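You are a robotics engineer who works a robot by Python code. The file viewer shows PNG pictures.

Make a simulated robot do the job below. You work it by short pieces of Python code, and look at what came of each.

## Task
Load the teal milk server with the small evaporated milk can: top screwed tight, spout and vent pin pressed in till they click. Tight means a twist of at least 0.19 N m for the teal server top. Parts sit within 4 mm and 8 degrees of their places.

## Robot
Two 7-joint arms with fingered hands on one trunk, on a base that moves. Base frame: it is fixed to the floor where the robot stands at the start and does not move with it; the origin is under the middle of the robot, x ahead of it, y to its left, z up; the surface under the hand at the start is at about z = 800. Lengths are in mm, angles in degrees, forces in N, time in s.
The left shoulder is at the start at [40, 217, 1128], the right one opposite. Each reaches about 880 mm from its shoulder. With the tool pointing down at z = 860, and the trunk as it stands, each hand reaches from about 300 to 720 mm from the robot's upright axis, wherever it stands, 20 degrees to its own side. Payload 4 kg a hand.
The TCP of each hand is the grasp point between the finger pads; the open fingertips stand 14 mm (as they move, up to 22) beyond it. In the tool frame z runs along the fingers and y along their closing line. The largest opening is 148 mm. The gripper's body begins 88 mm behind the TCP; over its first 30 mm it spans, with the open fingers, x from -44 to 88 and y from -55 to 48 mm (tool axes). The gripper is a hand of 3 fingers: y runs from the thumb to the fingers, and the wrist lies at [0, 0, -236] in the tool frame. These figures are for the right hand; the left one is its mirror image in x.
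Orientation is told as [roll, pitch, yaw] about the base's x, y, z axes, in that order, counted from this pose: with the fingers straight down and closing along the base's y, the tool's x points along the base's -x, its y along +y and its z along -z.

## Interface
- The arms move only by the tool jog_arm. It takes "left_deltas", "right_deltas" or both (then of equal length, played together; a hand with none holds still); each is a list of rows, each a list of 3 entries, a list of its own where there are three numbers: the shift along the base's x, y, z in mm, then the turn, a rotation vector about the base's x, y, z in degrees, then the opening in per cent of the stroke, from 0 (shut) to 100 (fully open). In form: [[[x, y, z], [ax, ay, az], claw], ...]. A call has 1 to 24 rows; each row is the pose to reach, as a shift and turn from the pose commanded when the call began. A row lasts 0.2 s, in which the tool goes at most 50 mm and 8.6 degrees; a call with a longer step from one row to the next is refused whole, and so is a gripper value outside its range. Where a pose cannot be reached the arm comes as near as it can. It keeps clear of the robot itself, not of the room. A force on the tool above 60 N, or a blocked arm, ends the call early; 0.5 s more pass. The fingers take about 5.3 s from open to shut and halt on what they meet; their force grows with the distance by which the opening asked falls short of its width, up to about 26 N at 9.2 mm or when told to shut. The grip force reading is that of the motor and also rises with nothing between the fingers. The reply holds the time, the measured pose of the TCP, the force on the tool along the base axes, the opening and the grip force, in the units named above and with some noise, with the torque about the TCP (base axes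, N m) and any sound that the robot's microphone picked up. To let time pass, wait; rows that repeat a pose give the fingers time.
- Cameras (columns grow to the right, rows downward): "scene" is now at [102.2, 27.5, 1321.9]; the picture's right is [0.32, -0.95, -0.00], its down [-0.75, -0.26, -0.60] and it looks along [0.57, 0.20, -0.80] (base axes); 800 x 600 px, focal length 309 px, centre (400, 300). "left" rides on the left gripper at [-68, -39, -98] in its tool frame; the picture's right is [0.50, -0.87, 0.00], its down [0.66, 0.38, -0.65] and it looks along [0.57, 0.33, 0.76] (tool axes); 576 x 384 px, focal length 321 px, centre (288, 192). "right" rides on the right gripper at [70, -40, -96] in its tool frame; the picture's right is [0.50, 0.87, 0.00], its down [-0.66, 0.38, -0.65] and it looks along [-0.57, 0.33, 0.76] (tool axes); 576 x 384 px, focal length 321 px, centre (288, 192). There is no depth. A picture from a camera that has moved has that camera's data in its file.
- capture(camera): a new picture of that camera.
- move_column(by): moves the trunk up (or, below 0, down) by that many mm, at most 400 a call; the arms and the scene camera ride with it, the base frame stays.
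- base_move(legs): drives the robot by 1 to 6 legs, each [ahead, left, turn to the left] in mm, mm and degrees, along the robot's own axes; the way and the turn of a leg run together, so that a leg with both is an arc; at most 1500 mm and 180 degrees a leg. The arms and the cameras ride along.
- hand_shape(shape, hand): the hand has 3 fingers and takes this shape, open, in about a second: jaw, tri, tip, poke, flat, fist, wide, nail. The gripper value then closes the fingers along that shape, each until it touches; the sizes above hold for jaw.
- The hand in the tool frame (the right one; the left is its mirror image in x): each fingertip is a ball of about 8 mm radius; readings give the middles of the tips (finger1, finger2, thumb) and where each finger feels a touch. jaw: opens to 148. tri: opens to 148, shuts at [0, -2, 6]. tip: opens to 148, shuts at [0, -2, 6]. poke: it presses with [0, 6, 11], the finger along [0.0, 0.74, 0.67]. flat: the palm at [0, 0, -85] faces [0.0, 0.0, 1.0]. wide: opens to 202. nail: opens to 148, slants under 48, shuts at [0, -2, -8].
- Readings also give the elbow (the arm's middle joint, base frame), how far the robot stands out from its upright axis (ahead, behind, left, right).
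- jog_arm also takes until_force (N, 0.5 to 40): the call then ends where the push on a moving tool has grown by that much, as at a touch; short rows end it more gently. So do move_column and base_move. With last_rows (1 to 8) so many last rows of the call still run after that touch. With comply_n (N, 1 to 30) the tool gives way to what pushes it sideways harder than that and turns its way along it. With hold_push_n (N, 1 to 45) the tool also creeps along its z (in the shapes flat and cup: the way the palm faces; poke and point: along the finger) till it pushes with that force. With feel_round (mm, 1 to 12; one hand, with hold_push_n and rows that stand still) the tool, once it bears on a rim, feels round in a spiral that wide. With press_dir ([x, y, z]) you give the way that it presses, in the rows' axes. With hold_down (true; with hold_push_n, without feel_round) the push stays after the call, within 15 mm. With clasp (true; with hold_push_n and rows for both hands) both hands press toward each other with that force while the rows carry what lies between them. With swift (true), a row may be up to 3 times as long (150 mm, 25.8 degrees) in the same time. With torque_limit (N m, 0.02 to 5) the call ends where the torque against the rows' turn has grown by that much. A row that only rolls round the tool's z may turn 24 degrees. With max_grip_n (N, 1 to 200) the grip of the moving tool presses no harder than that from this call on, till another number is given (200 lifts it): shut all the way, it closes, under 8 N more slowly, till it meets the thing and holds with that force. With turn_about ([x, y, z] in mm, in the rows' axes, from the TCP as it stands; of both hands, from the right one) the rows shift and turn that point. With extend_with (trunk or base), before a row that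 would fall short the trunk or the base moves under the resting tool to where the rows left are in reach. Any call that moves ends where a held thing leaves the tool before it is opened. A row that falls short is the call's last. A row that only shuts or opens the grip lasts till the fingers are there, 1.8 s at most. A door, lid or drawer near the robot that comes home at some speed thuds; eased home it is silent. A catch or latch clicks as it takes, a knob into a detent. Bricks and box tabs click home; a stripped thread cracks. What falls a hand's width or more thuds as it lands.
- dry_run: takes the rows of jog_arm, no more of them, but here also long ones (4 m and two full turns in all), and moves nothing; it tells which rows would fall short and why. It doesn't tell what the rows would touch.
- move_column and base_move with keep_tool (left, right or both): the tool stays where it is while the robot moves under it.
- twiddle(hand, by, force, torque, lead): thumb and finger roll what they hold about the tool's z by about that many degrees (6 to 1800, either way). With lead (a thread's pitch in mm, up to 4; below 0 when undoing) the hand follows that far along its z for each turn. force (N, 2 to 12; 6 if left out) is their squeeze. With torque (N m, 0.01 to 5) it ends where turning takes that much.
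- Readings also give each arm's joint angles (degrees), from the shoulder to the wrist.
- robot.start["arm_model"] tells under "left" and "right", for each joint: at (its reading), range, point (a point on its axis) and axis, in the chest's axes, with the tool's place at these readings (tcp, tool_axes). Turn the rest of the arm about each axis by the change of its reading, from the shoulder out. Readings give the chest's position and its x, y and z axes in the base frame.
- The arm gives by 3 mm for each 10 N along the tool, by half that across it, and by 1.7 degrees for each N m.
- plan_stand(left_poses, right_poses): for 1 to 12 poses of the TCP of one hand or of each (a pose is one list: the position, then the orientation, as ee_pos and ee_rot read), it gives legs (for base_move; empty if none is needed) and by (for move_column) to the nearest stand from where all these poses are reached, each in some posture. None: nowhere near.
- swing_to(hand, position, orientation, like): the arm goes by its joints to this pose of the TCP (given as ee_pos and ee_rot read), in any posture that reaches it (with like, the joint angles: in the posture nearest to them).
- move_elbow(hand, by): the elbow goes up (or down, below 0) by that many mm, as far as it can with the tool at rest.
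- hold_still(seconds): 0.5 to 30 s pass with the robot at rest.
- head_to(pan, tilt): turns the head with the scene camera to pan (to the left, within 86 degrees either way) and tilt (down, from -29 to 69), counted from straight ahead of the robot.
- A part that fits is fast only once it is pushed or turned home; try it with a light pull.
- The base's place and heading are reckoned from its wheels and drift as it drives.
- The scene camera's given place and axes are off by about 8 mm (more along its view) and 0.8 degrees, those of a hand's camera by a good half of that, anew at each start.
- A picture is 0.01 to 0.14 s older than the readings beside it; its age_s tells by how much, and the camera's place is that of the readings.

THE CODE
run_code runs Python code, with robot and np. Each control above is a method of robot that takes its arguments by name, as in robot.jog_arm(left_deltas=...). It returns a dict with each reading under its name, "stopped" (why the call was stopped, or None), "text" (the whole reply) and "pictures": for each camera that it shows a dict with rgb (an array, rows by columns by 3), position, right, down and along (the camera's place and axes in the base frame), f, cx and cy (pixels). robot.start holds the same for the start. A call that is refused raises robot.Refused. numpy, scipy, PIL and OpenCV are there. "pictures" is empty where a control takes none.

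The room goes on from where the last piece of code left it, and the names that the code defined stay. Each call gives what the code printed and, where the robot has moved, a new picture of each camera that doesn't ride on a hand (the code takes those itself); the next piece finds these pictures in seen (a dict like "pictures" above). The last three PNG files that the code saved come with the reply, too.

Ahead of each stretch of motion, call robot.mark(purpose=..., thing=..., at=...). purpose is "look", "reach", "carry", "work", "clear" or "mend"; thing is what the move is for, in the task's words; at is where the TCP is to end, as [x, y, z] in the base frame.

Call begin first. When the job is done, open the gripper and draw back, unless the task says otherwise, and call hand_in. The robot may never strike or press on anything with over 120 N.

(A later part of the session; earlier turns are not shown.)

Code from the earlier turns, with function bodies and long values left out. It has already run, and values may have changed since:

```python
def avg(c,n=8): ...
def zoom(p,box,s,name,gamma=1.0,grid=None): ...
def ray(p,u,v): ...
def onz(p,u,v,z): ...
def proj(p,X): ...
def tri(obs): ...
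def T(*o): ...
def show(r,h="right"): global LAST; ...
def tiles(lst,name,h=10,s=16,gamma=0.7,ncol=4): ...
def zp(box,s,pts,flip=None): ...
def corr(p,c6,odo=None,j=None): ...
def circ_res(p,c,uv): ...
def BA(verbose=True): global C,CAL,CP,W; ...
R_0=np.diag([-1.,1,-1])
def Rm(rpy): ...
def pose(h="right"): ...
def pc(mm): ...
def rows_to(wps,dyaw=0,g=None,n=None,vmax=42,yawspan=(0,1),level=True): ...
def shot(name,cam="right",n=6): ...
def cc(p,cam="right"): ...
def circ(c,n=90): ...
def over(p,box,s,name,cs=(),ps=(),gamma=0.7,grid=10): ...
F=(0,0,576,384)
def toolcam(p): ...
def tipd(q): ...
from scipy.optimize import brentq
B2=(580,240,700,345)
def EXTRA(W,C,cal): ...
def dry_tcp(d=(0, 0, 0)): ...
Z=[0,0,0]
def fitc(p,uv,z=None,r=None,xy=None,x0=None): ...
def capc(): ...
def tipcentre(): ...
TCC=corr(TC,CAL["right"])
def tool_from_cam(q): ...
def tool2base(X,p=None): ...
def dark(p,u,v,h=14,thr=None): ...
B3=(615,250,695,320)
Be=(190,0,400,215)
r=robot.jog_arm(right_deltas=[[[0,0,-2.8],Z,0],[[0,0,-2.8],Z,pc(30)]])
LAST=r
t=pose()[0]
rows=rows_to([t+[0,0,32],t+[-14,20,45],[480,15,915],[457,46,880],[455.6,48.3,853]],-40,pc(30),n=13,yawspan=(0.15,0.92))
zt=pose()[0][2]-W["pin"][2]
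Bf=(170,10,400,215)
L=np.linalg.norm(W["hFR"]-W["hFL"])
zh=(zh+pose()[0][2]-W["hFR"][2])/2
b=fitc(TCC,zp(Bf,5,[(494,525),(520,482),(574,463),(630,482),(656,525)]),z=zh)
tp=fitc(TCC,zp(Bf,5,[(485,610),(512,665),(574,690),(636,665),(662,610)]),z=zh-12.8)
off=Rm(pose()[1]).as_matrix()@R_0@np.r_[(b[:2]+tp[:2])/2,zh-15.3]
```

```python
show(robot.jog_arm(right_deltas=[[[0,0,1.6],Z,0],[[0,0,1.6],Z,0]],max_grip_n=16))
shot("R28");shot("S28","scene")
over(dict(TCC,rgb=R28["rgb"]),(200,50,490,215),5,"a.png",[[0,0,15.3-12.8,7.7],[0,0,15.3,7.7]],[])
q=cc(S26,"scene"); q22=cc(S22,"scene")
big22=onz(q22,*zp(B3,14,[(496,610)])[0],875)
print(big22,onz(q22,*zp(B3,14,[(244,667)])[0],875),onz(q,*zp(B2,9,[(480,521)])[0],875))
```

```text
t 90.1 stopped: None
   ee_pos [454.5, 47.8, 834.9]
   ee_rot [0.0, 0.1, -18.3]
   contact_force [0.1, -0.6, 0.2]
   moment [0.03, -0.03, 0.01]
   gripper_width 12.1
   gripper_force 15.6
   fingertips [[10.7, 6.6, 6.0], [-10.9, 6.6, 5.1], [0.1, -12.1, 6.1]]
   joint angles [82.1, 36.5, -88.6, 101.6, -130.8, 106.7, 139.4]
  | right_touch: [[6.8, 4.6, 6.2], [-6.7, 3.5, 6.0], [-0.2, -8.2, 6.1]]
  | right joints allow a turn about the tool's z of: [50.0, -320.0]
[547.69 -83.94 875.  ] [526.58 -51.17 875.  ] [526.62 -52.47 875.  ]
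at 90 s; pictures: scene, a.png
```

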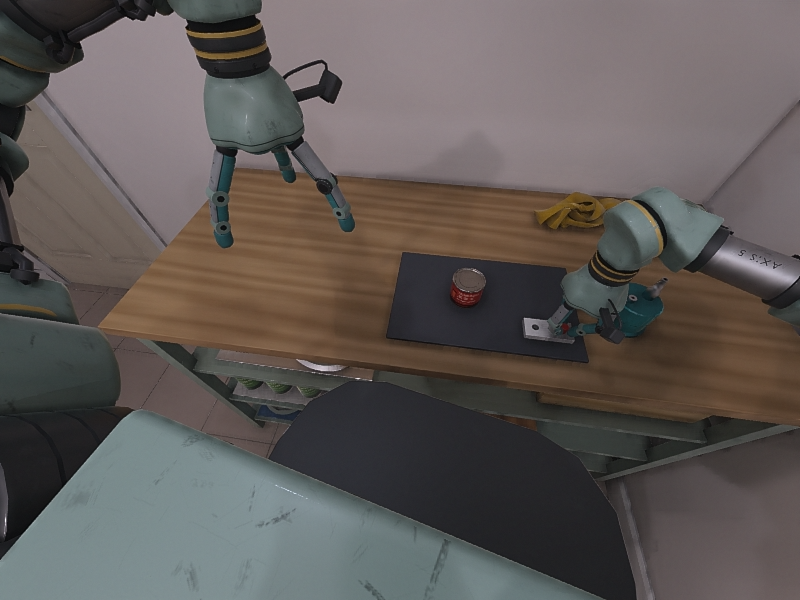

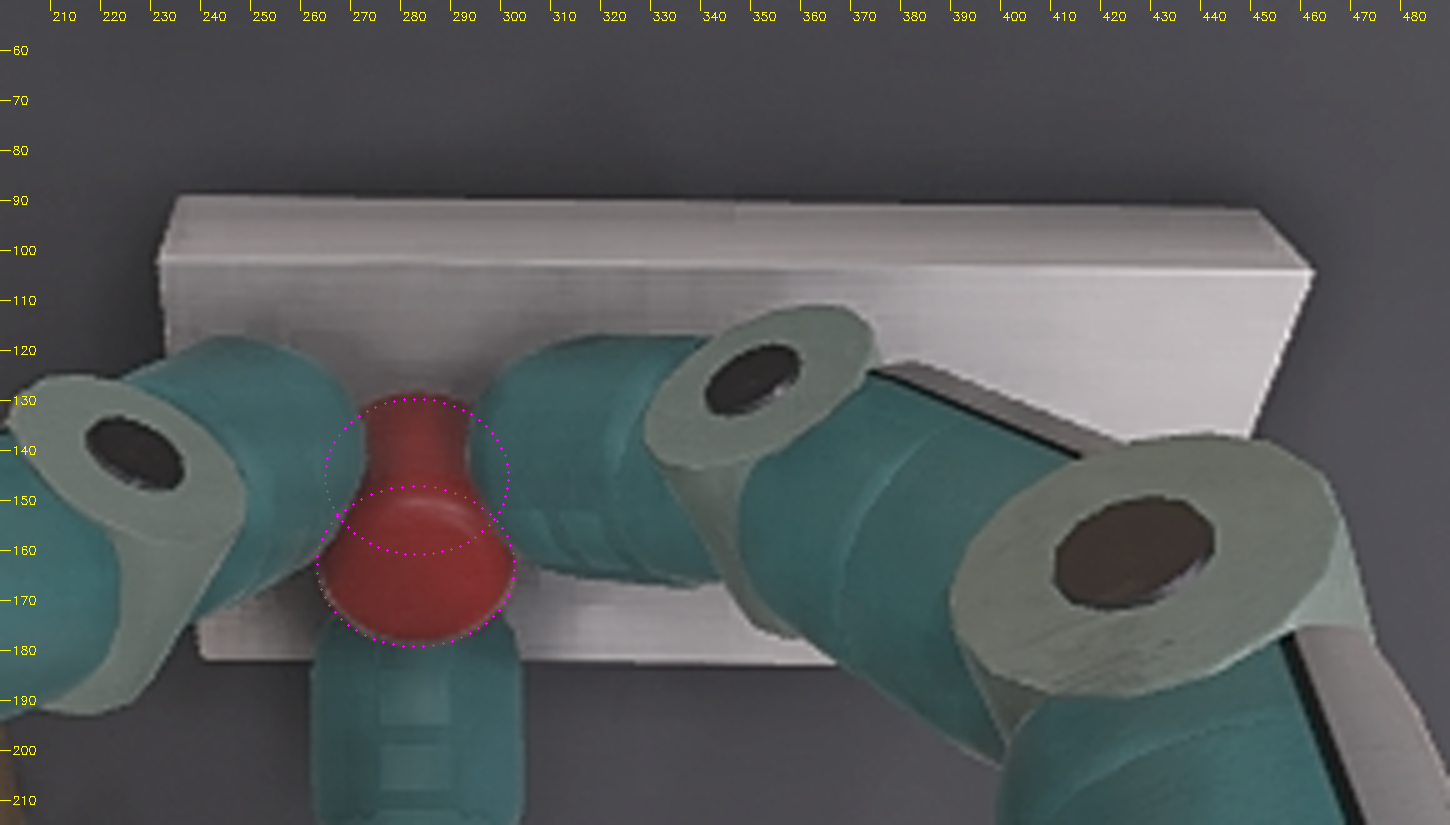

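```python
robot.mark(purpose="carry",thing="vent pin",at=[527.5,-52.3,913])
t=pose()[0]
rows=rows_to([t+[0,0,24],t+[4,-6,55],[485,6,917],[521,-43,923],[527.5,-52.3,913]],0,0,n=11)
show(robot.jog_arm(right_deltas=rows))
shot("R29");shot("S29","scene",12)
zz=pose()[0][2]-875
Bg=(190,20,380,200)
over(dict(TCC,rgb=R29["rgb"]),Bg,6,"a.png",[[0,0,zz,7.13],[0,0,2.5,7.7]],[[0,0,zz]])
over(cc(S29,"scene"),B3,14,"b.png",[],[],gamma=.6)
```

```text
t 93.4 stopped: None
   ee_pos [529.1, -51.6, 912.4]
   ee_rot [0.0, -0.4, -18.1]
   contact_force [0.7, -0.2, -0.7]
   moment [0.01, -0.01, 0.0]
   gripper_width 13.7
   gripper_force 15.8
   fingertips [[10.2, 6.8, 4.7], [-10.7, 6.4, 4.5], [-0.5, -12.8, 4.9]]
   joint angles [93.0, 40.8, -90.9, 82.5, -124.4, 110.9, 113.9]
  | right_touch: [[6.4, 3.7, 4.8], [-6.0, 4.1, 4.4], [-0.5, -8.1, 6.1]]
  | right joints allow a turn about the tool's z of: [80.0, -290.0]
at 93 s; pictures: scene, a.png, b.png
```

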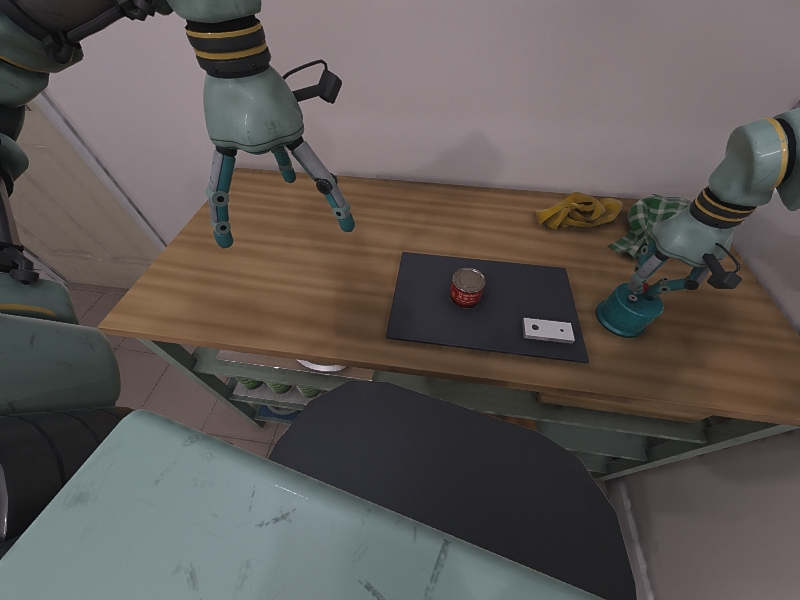

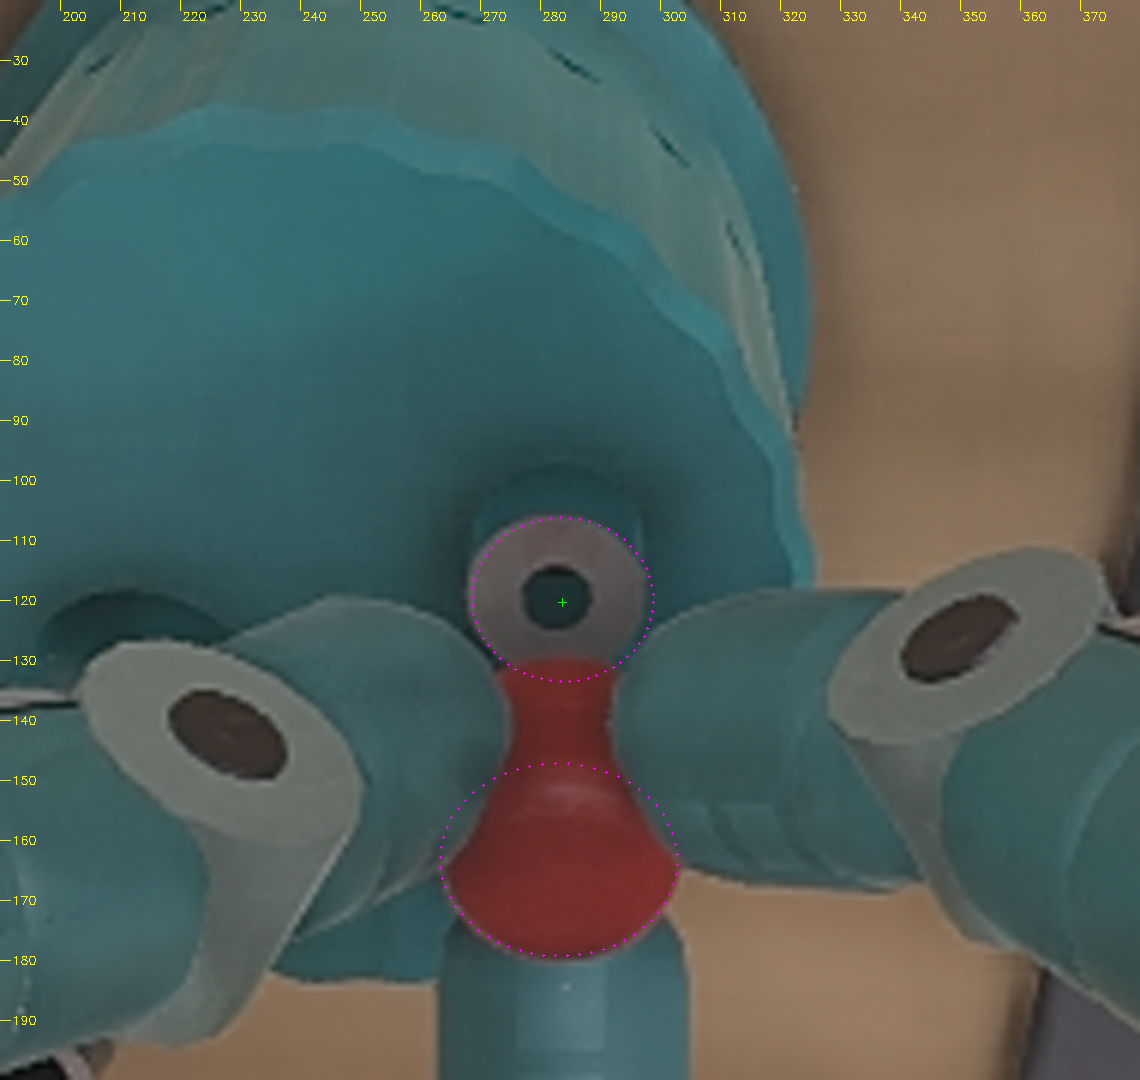

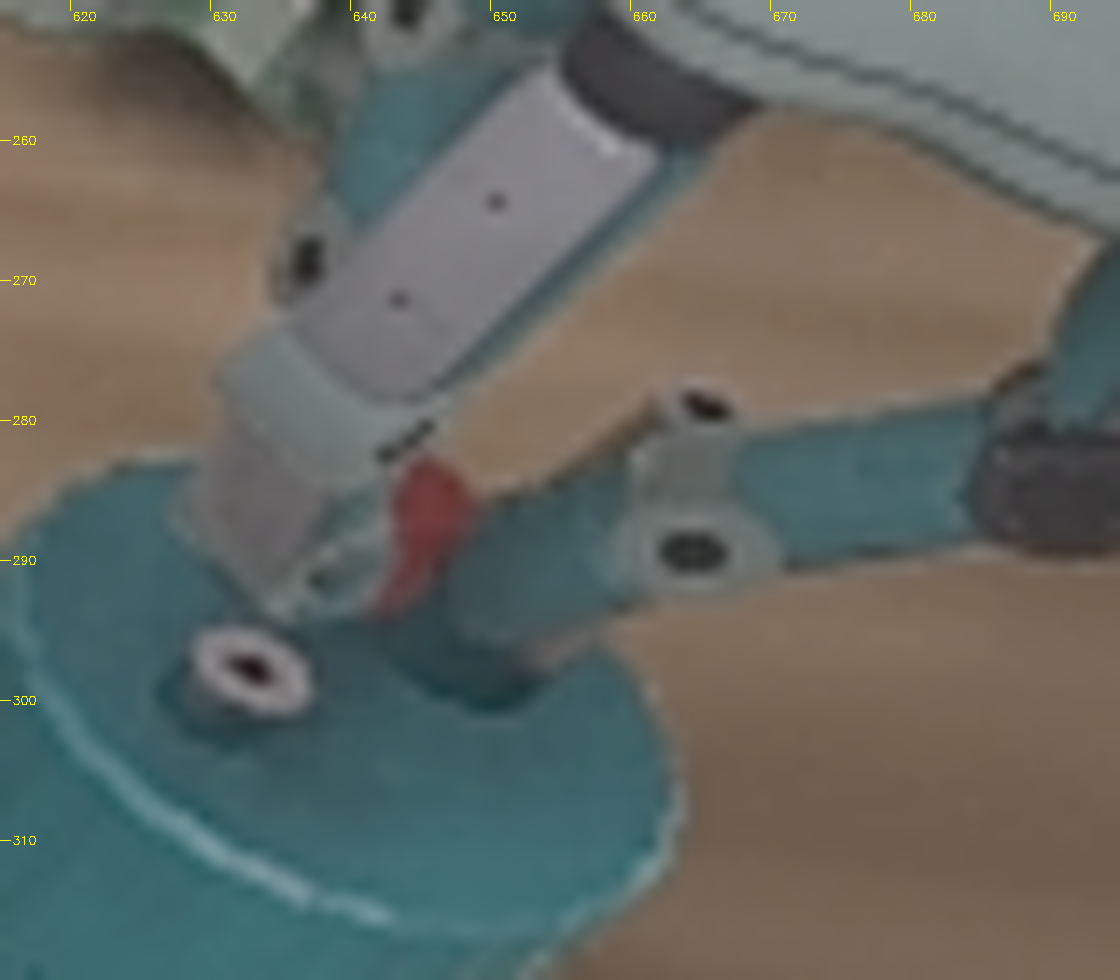

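```python
robot.mark(purpose="work",thing="vent pin",at=[528.8,-52.1,890])
rows=[[[-0.25,-0.45,-z],Z,0] for z in [4,8,10,12,14,16,18,20,21.5,23]]
show(robot.jog_arm(right_deltas=rows,until_force=4))
shot("R30");shot("S30","scene",12)
zz=pose()[0][2]-875
over(dict(TCC,rgb=R30["rgb"]),Bg,6,"a.png",[[0,0,zz,7.13],[0,0,2.5,7.7]],[[0,0,zz]])
over(cc(S30,"scene"),B3,14,"b.png",[],[],gamma=.6)
```

```text
t 95.8 stopped: stopped in row 9 (right hand): the force on the tool changed by as much as was asked; the commanded pose now lies on the row's line, as far along as the tool got
   ee_pos [529.1, -50.9, 895.4]
   ee_rot [-0.2, -0.3, -18.2]
   contact_force [-0.8, -0.5, 0.9]
   moment [-0.02, 0.0, -0.01]
   gripper_width 13.8
   gripper_force 16.2
   fingertips [[10.9, 6.2, 5.6], [-10.7, 6.4, 4.5], [-0.5, -12.8, 4.9]]
   joint angles [91.1, 40.7, -90.7, 82.5, -124.8, 109.2, 114.8]
  | right_touch: [[6.5, 4.2, 4.8], [-5.3, 3.5, 4.8], [0.2, -7.7, 4.7]]
  | right joints allow a turn about the tool's z of: [80.0, -290.0]
  | stopped in row 9 (right hand): the force on the tool changed by as much as was asked; the commanded pose now lies on the row's line, as far along as the tool got
at 96 s; pictures: scene, a.png, b.png
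```

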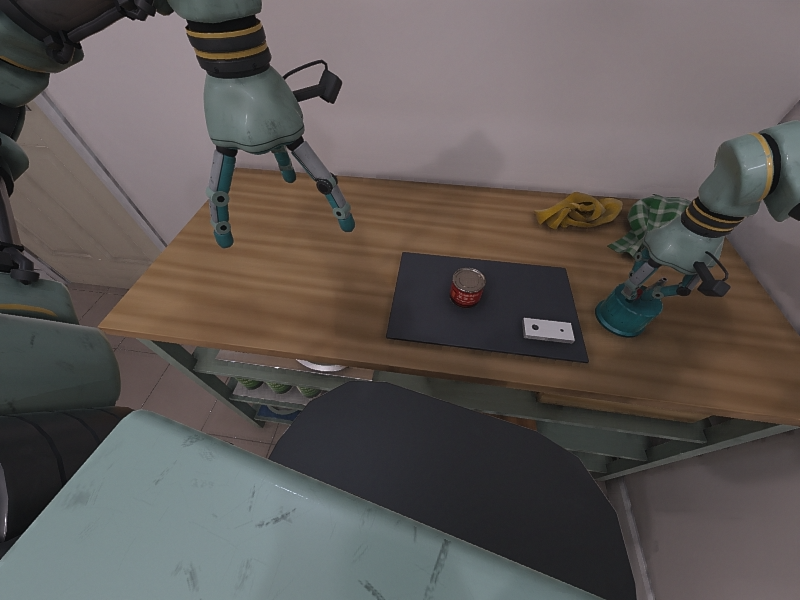

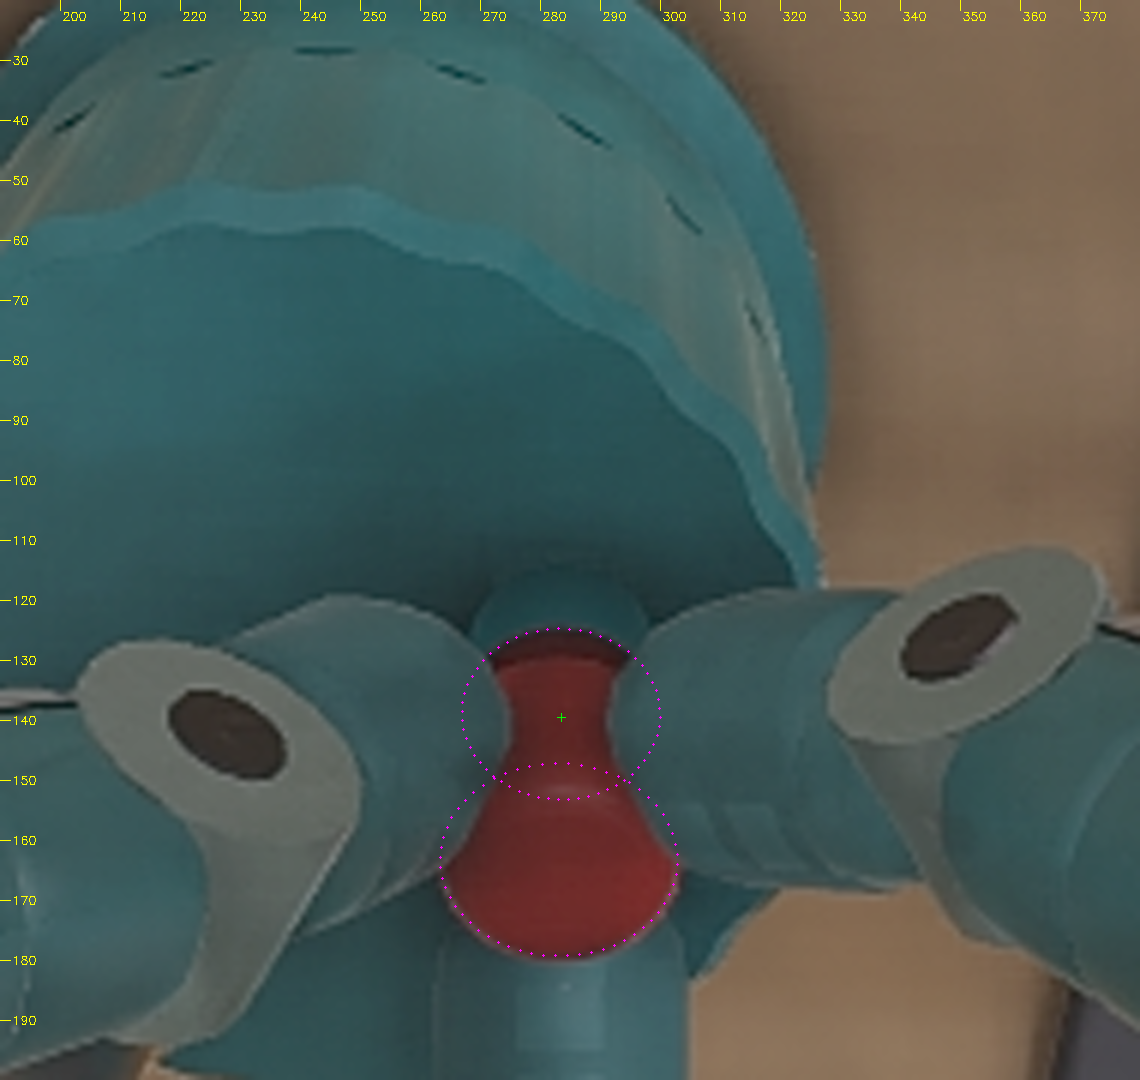

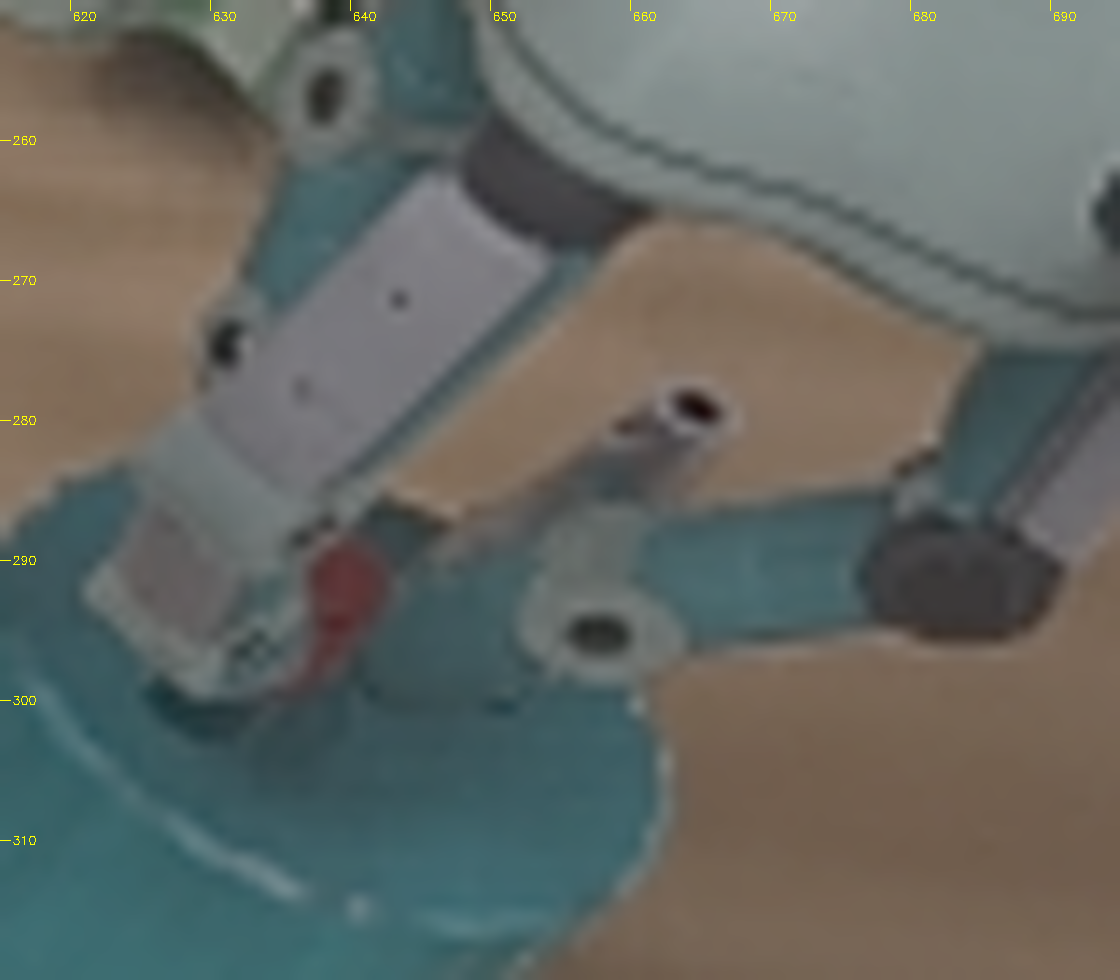

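```python
show(robot.jog_arm(right_deltas=[[[0,0,-z],Z,0] for z in np.arange(1,10)*1.5],until_force=13))
shot("R31");shot("S31","scene",12)
zz=pose()[0][2]-875
over(dict(TCC,rgb=R31["rgb"]),Bg,6,"a.png",[[0,0,zz,7.13],[0,0,2.5,7.7]],[[0,0,zz]])
over(cc(S31,"scene"),B3,14,"b.png",[],[],gamma=.6)
```

```text
t 98.3 stopped: stopped in row 9 (right hand): the force on the tool changed by as much as was asked; the commanded pose now lies on the row's line, as far along as the tool got
   ee_pos [528.7, -50.7, 890.6]
   ee_rot [0.0, -0.4, -18.4]
   contact_force [-0.3, 0.8, -1.7]
   moment [-0.04, -0.01, 0.03]
   gripper_width 13.7
   gripper_force 16.2
   fingertips [[10.9, 6.2, 5.6], [-10.7, 6.4, 4.5], [-0.5, -12.8, 4.9]]
   joint angles [90.5, 40.8, -90.5, 82.6, -125.0, 108.7, 115.3]
  | right_touch: [[7.1, 3.3, 5.3], [-6.1, 4.0, 4.7], [0.2, -8.1, 4.6]]
  | right joints allow a turn about the tool's z of: [80.0, -290.0]
  | heard: snap
  | stopped in row 9 (right hand): the force on the tool changed by as much as was asked; the commanded pose now lies on the row's line, as far along as the tool got
at 98 s; pictures: scene, a.png, b.png
```

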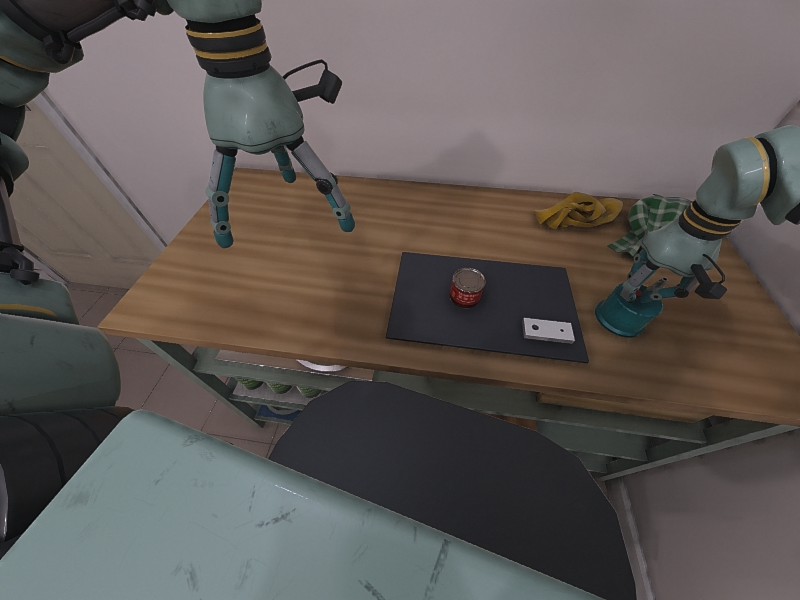

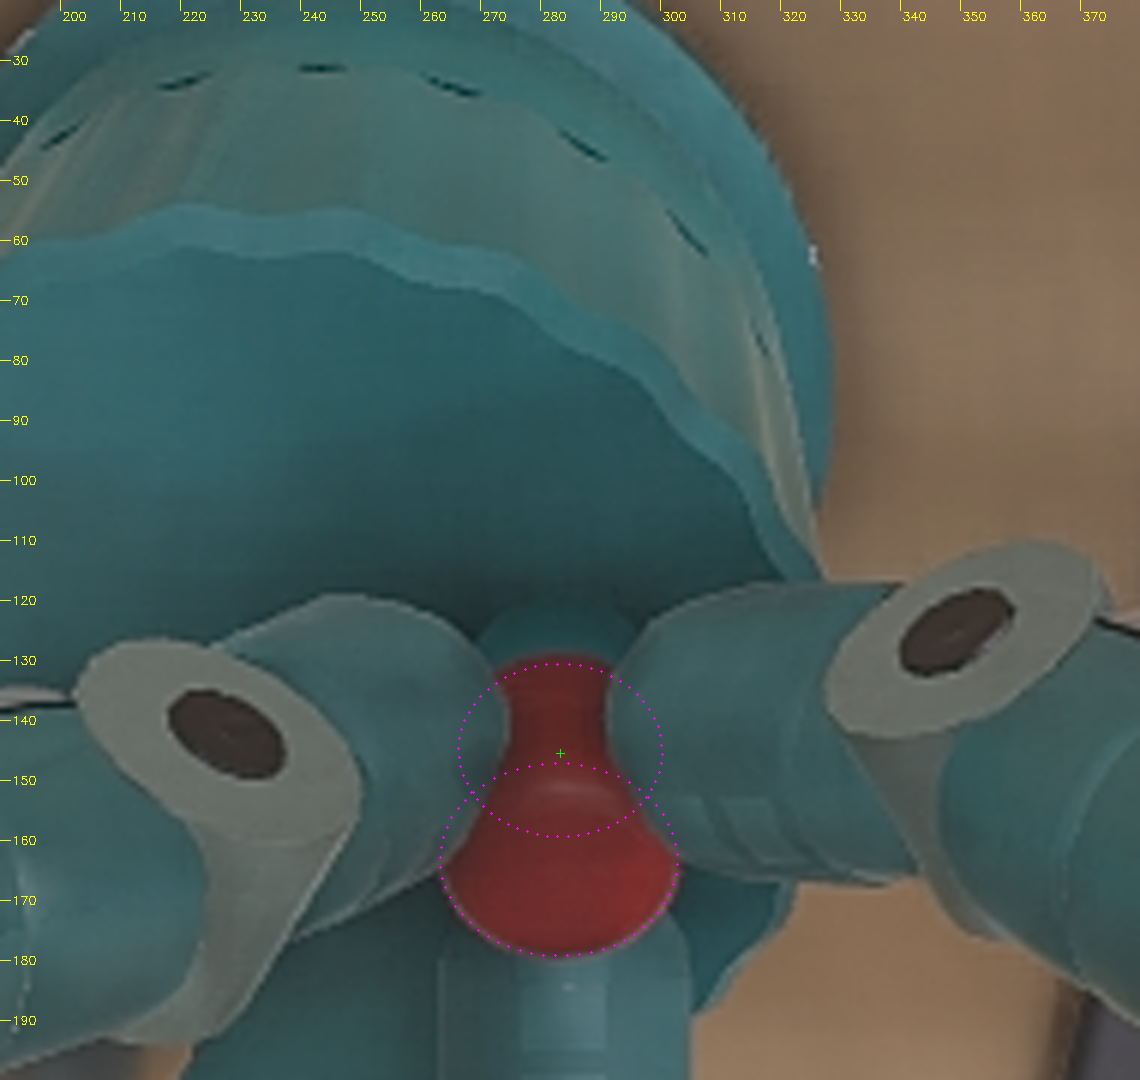

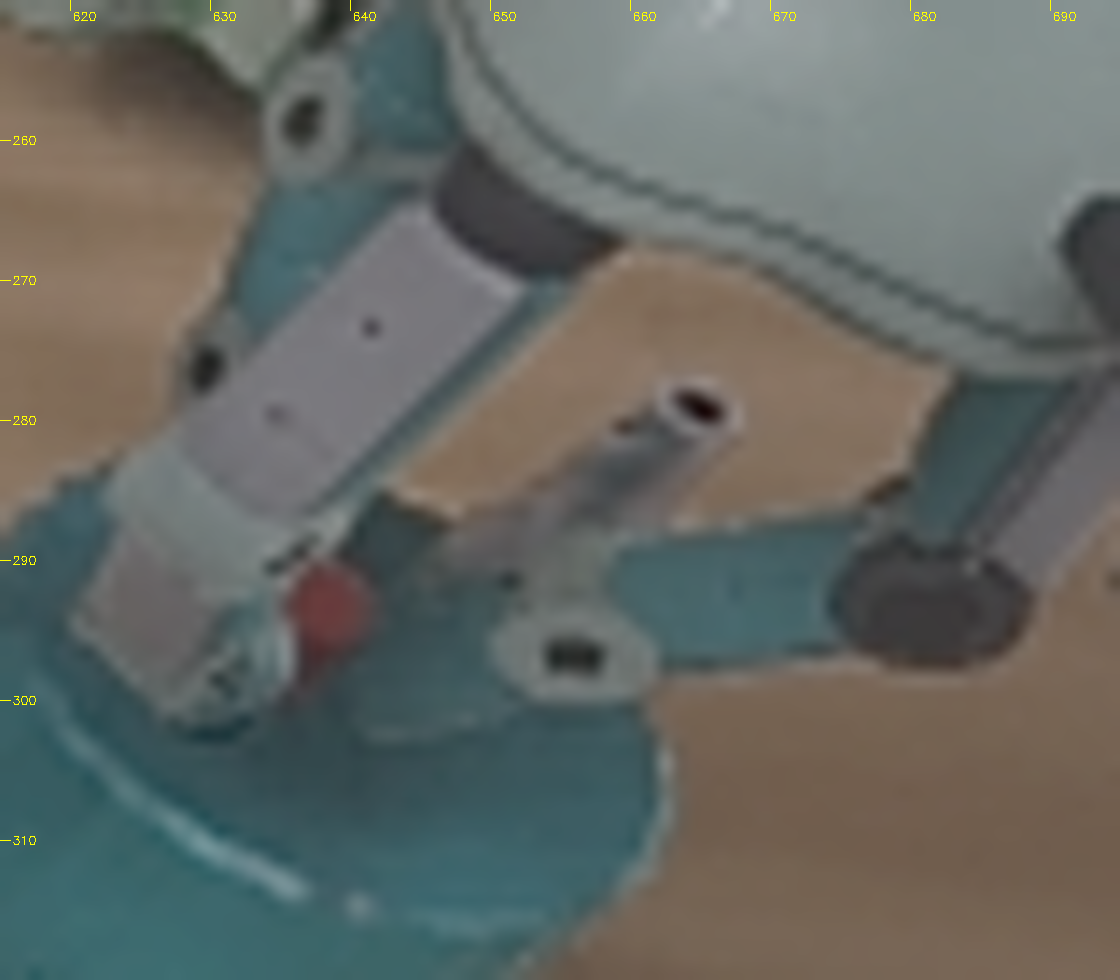

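```python
show(robot.jog_arm(right_deltas=[[[0,0,0.7],Z,0]]*3))
shot("R32")
over(dict(TCC,rgb=R32["rgb"]),Bg,5,"a.png",[],[])
```

```text
t 99.0 stopped: None
   ee_pos [528.3, -52.0, 892.5]
   ee_rot [0.0, -0.4, -18.3]
   contact_force [-0.2, -0.2, -2.5]
   moment [0.0, 0.03, 0.04]
   gripper_width 13.6
   gripper_force 15.8
   fingertips [[10.9, 6.2, 5.6], [-10.7, 6.4, 4.5], [-0.5, -12.8, 4.9]]
   joint angles [90.6, 40.9, -90.6, 82.8, -125.0, 108.8, 115.3]
  | right_mean force: [0.18, 0.2, -2.46]
  | right_touch: [[7.1, 2.5, 4.6], [-6.0, 4.1, 4.9], [0.3, -8.5, 4.7]]
  | right joints allow a turn about the tool's z of: [80.0, -290.0]
at 99 s; pictures: scene, a.png
```

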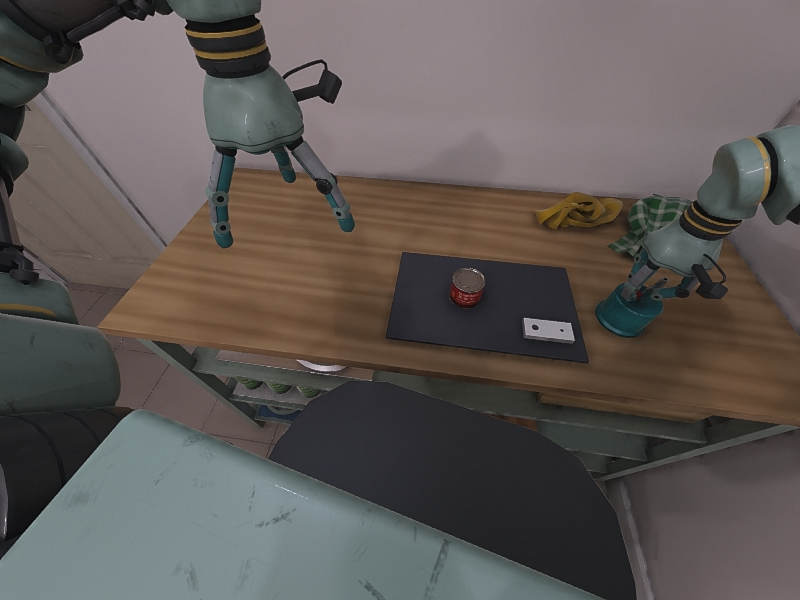

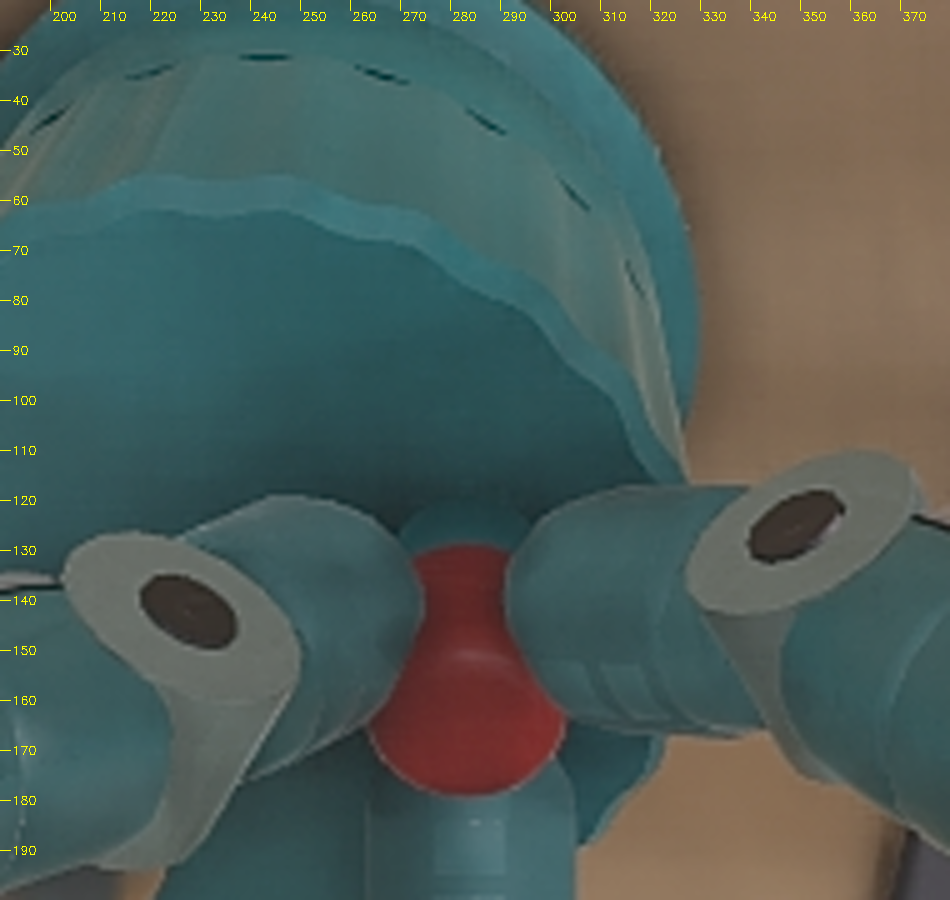

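```python
print(LAST["right_elbow"])
robot.mark(purpose="clear",thing="vent pin",at=[455,-72,1000])
r=robot.jog_arm(right_deltas=[[[0,0,-2.2],Z,0],[[0,0,-2.2],Z,pc(28)]]); LAST=r; print(r["right_ee_pos"],r["right_gripper_width"],r["stopped"],r["right_contact_force"],"heard" in r["text"])
assert r["right_gripper_width"]>23
t=pose()[0]
rows=rows_to([t+[0,0,30],t+[-6,0,62],[490,-62,985],[455,-72,1000]],0,100,n=12)
show(robot.jog_arm(right_deltas=rows,max_grip_n=200))
shot("R33");shot("S33","scene",12)
over(cc(R33),(200,20,380,200),6,"a.png",[],[],gamma=.6)
over(cc(S33,"scene"),B2,9,"b.png",[C["foot"]],gamma=.6)
```

```text
[295.2, -213.2, 1130.1]
[528.7, -51.5, 892.0] 28.6 None [-0.3, -0.4, -0.5] False
t 103.2 stopped: None
   ee_pos [455.5, -72.2, 998.7]
   ee_rot [0.4, -0.2, -18.3]
   contact_force [-0.1, -0.5, 0.9]
   moment [0.0, 0.02, -0.04]
   gripper_width 148.0
   gripper_force 0.1
   fingertips [[72.5, 40.9, 6.8], [-71.2, 40.5, 6.1], [-0.1, -82.4, 6.2]]
   joint angles [103.9, 50.5, -90.3, 98.6, -121.8, 121.9, 115.1]
  | right joints allow a turn about the tool's z of: [80.0, -290.0]
at 103 s; pictures: scene, a.png, b.png
```

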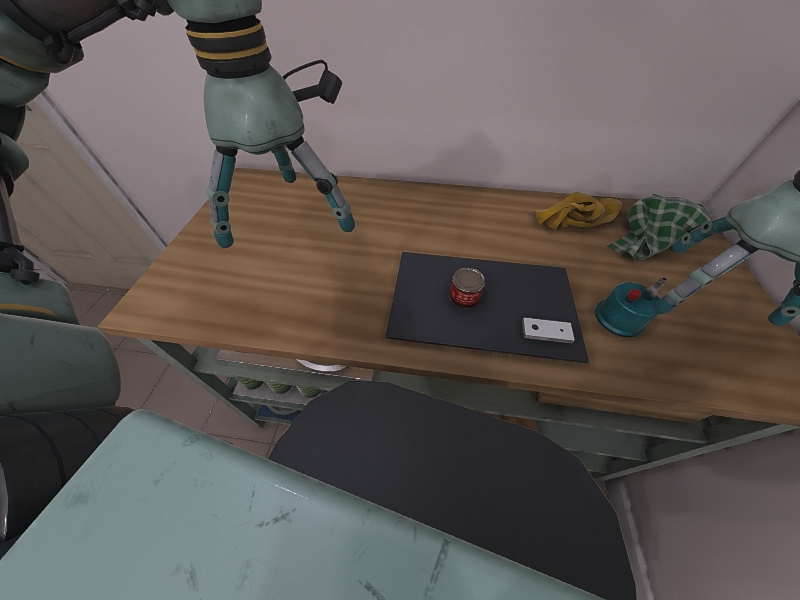

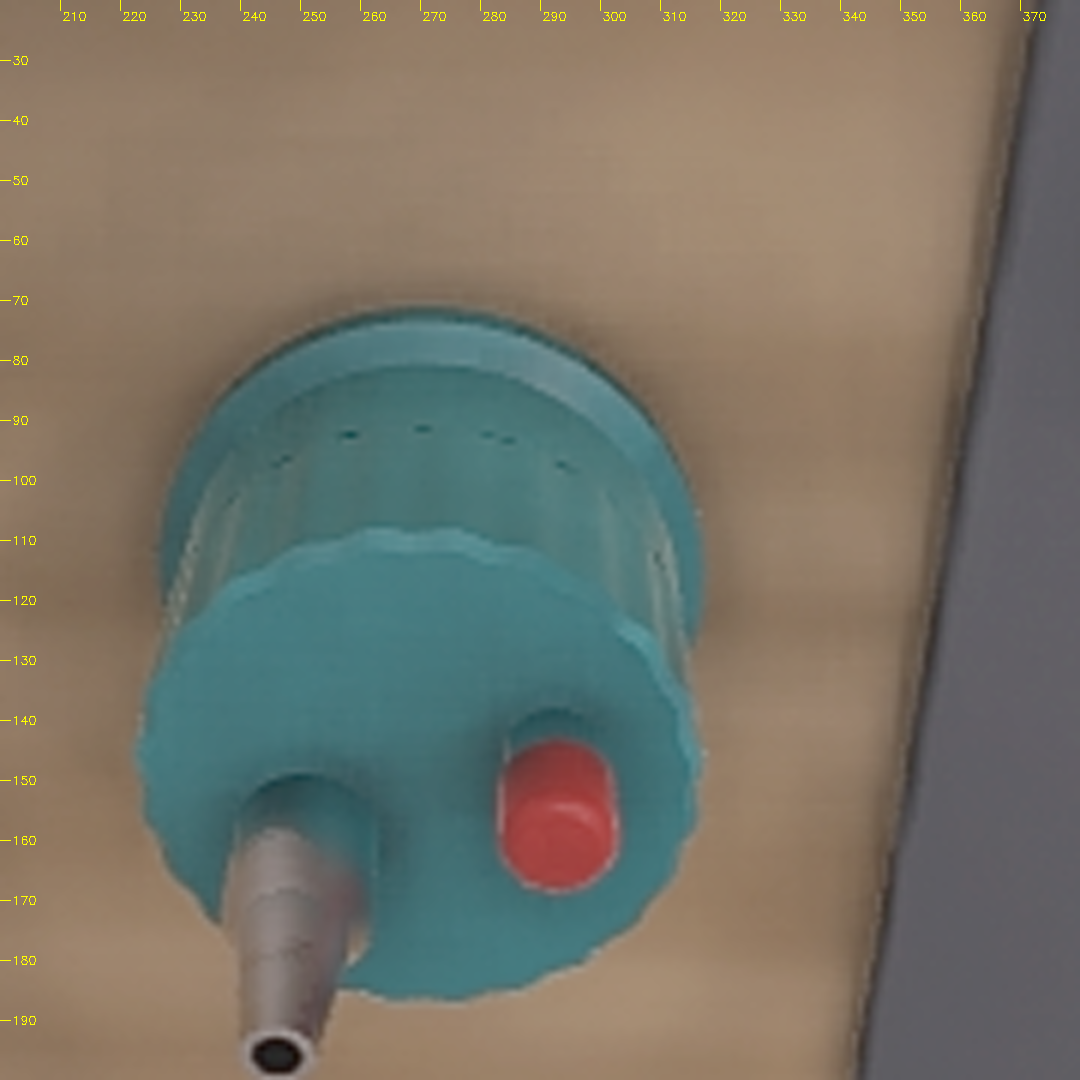

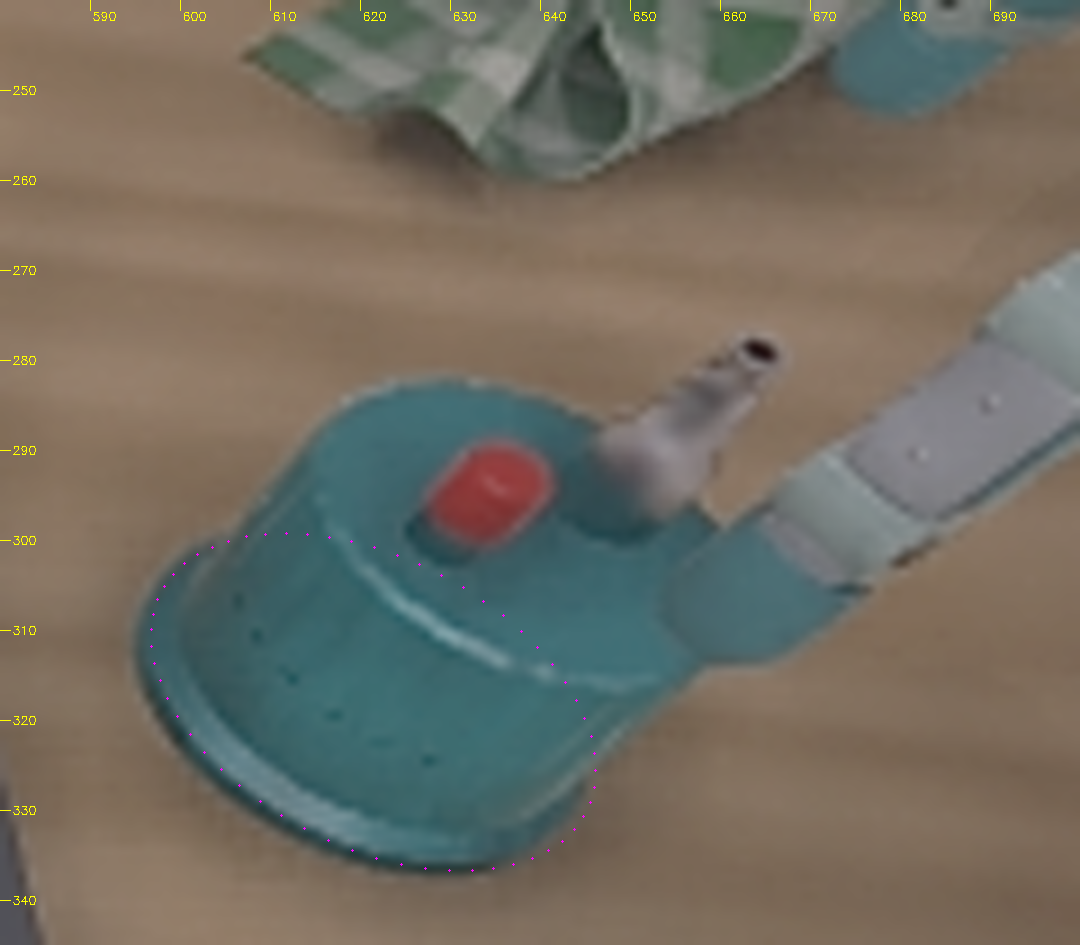

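Request:
hand_in()

```text
Handed in.
```

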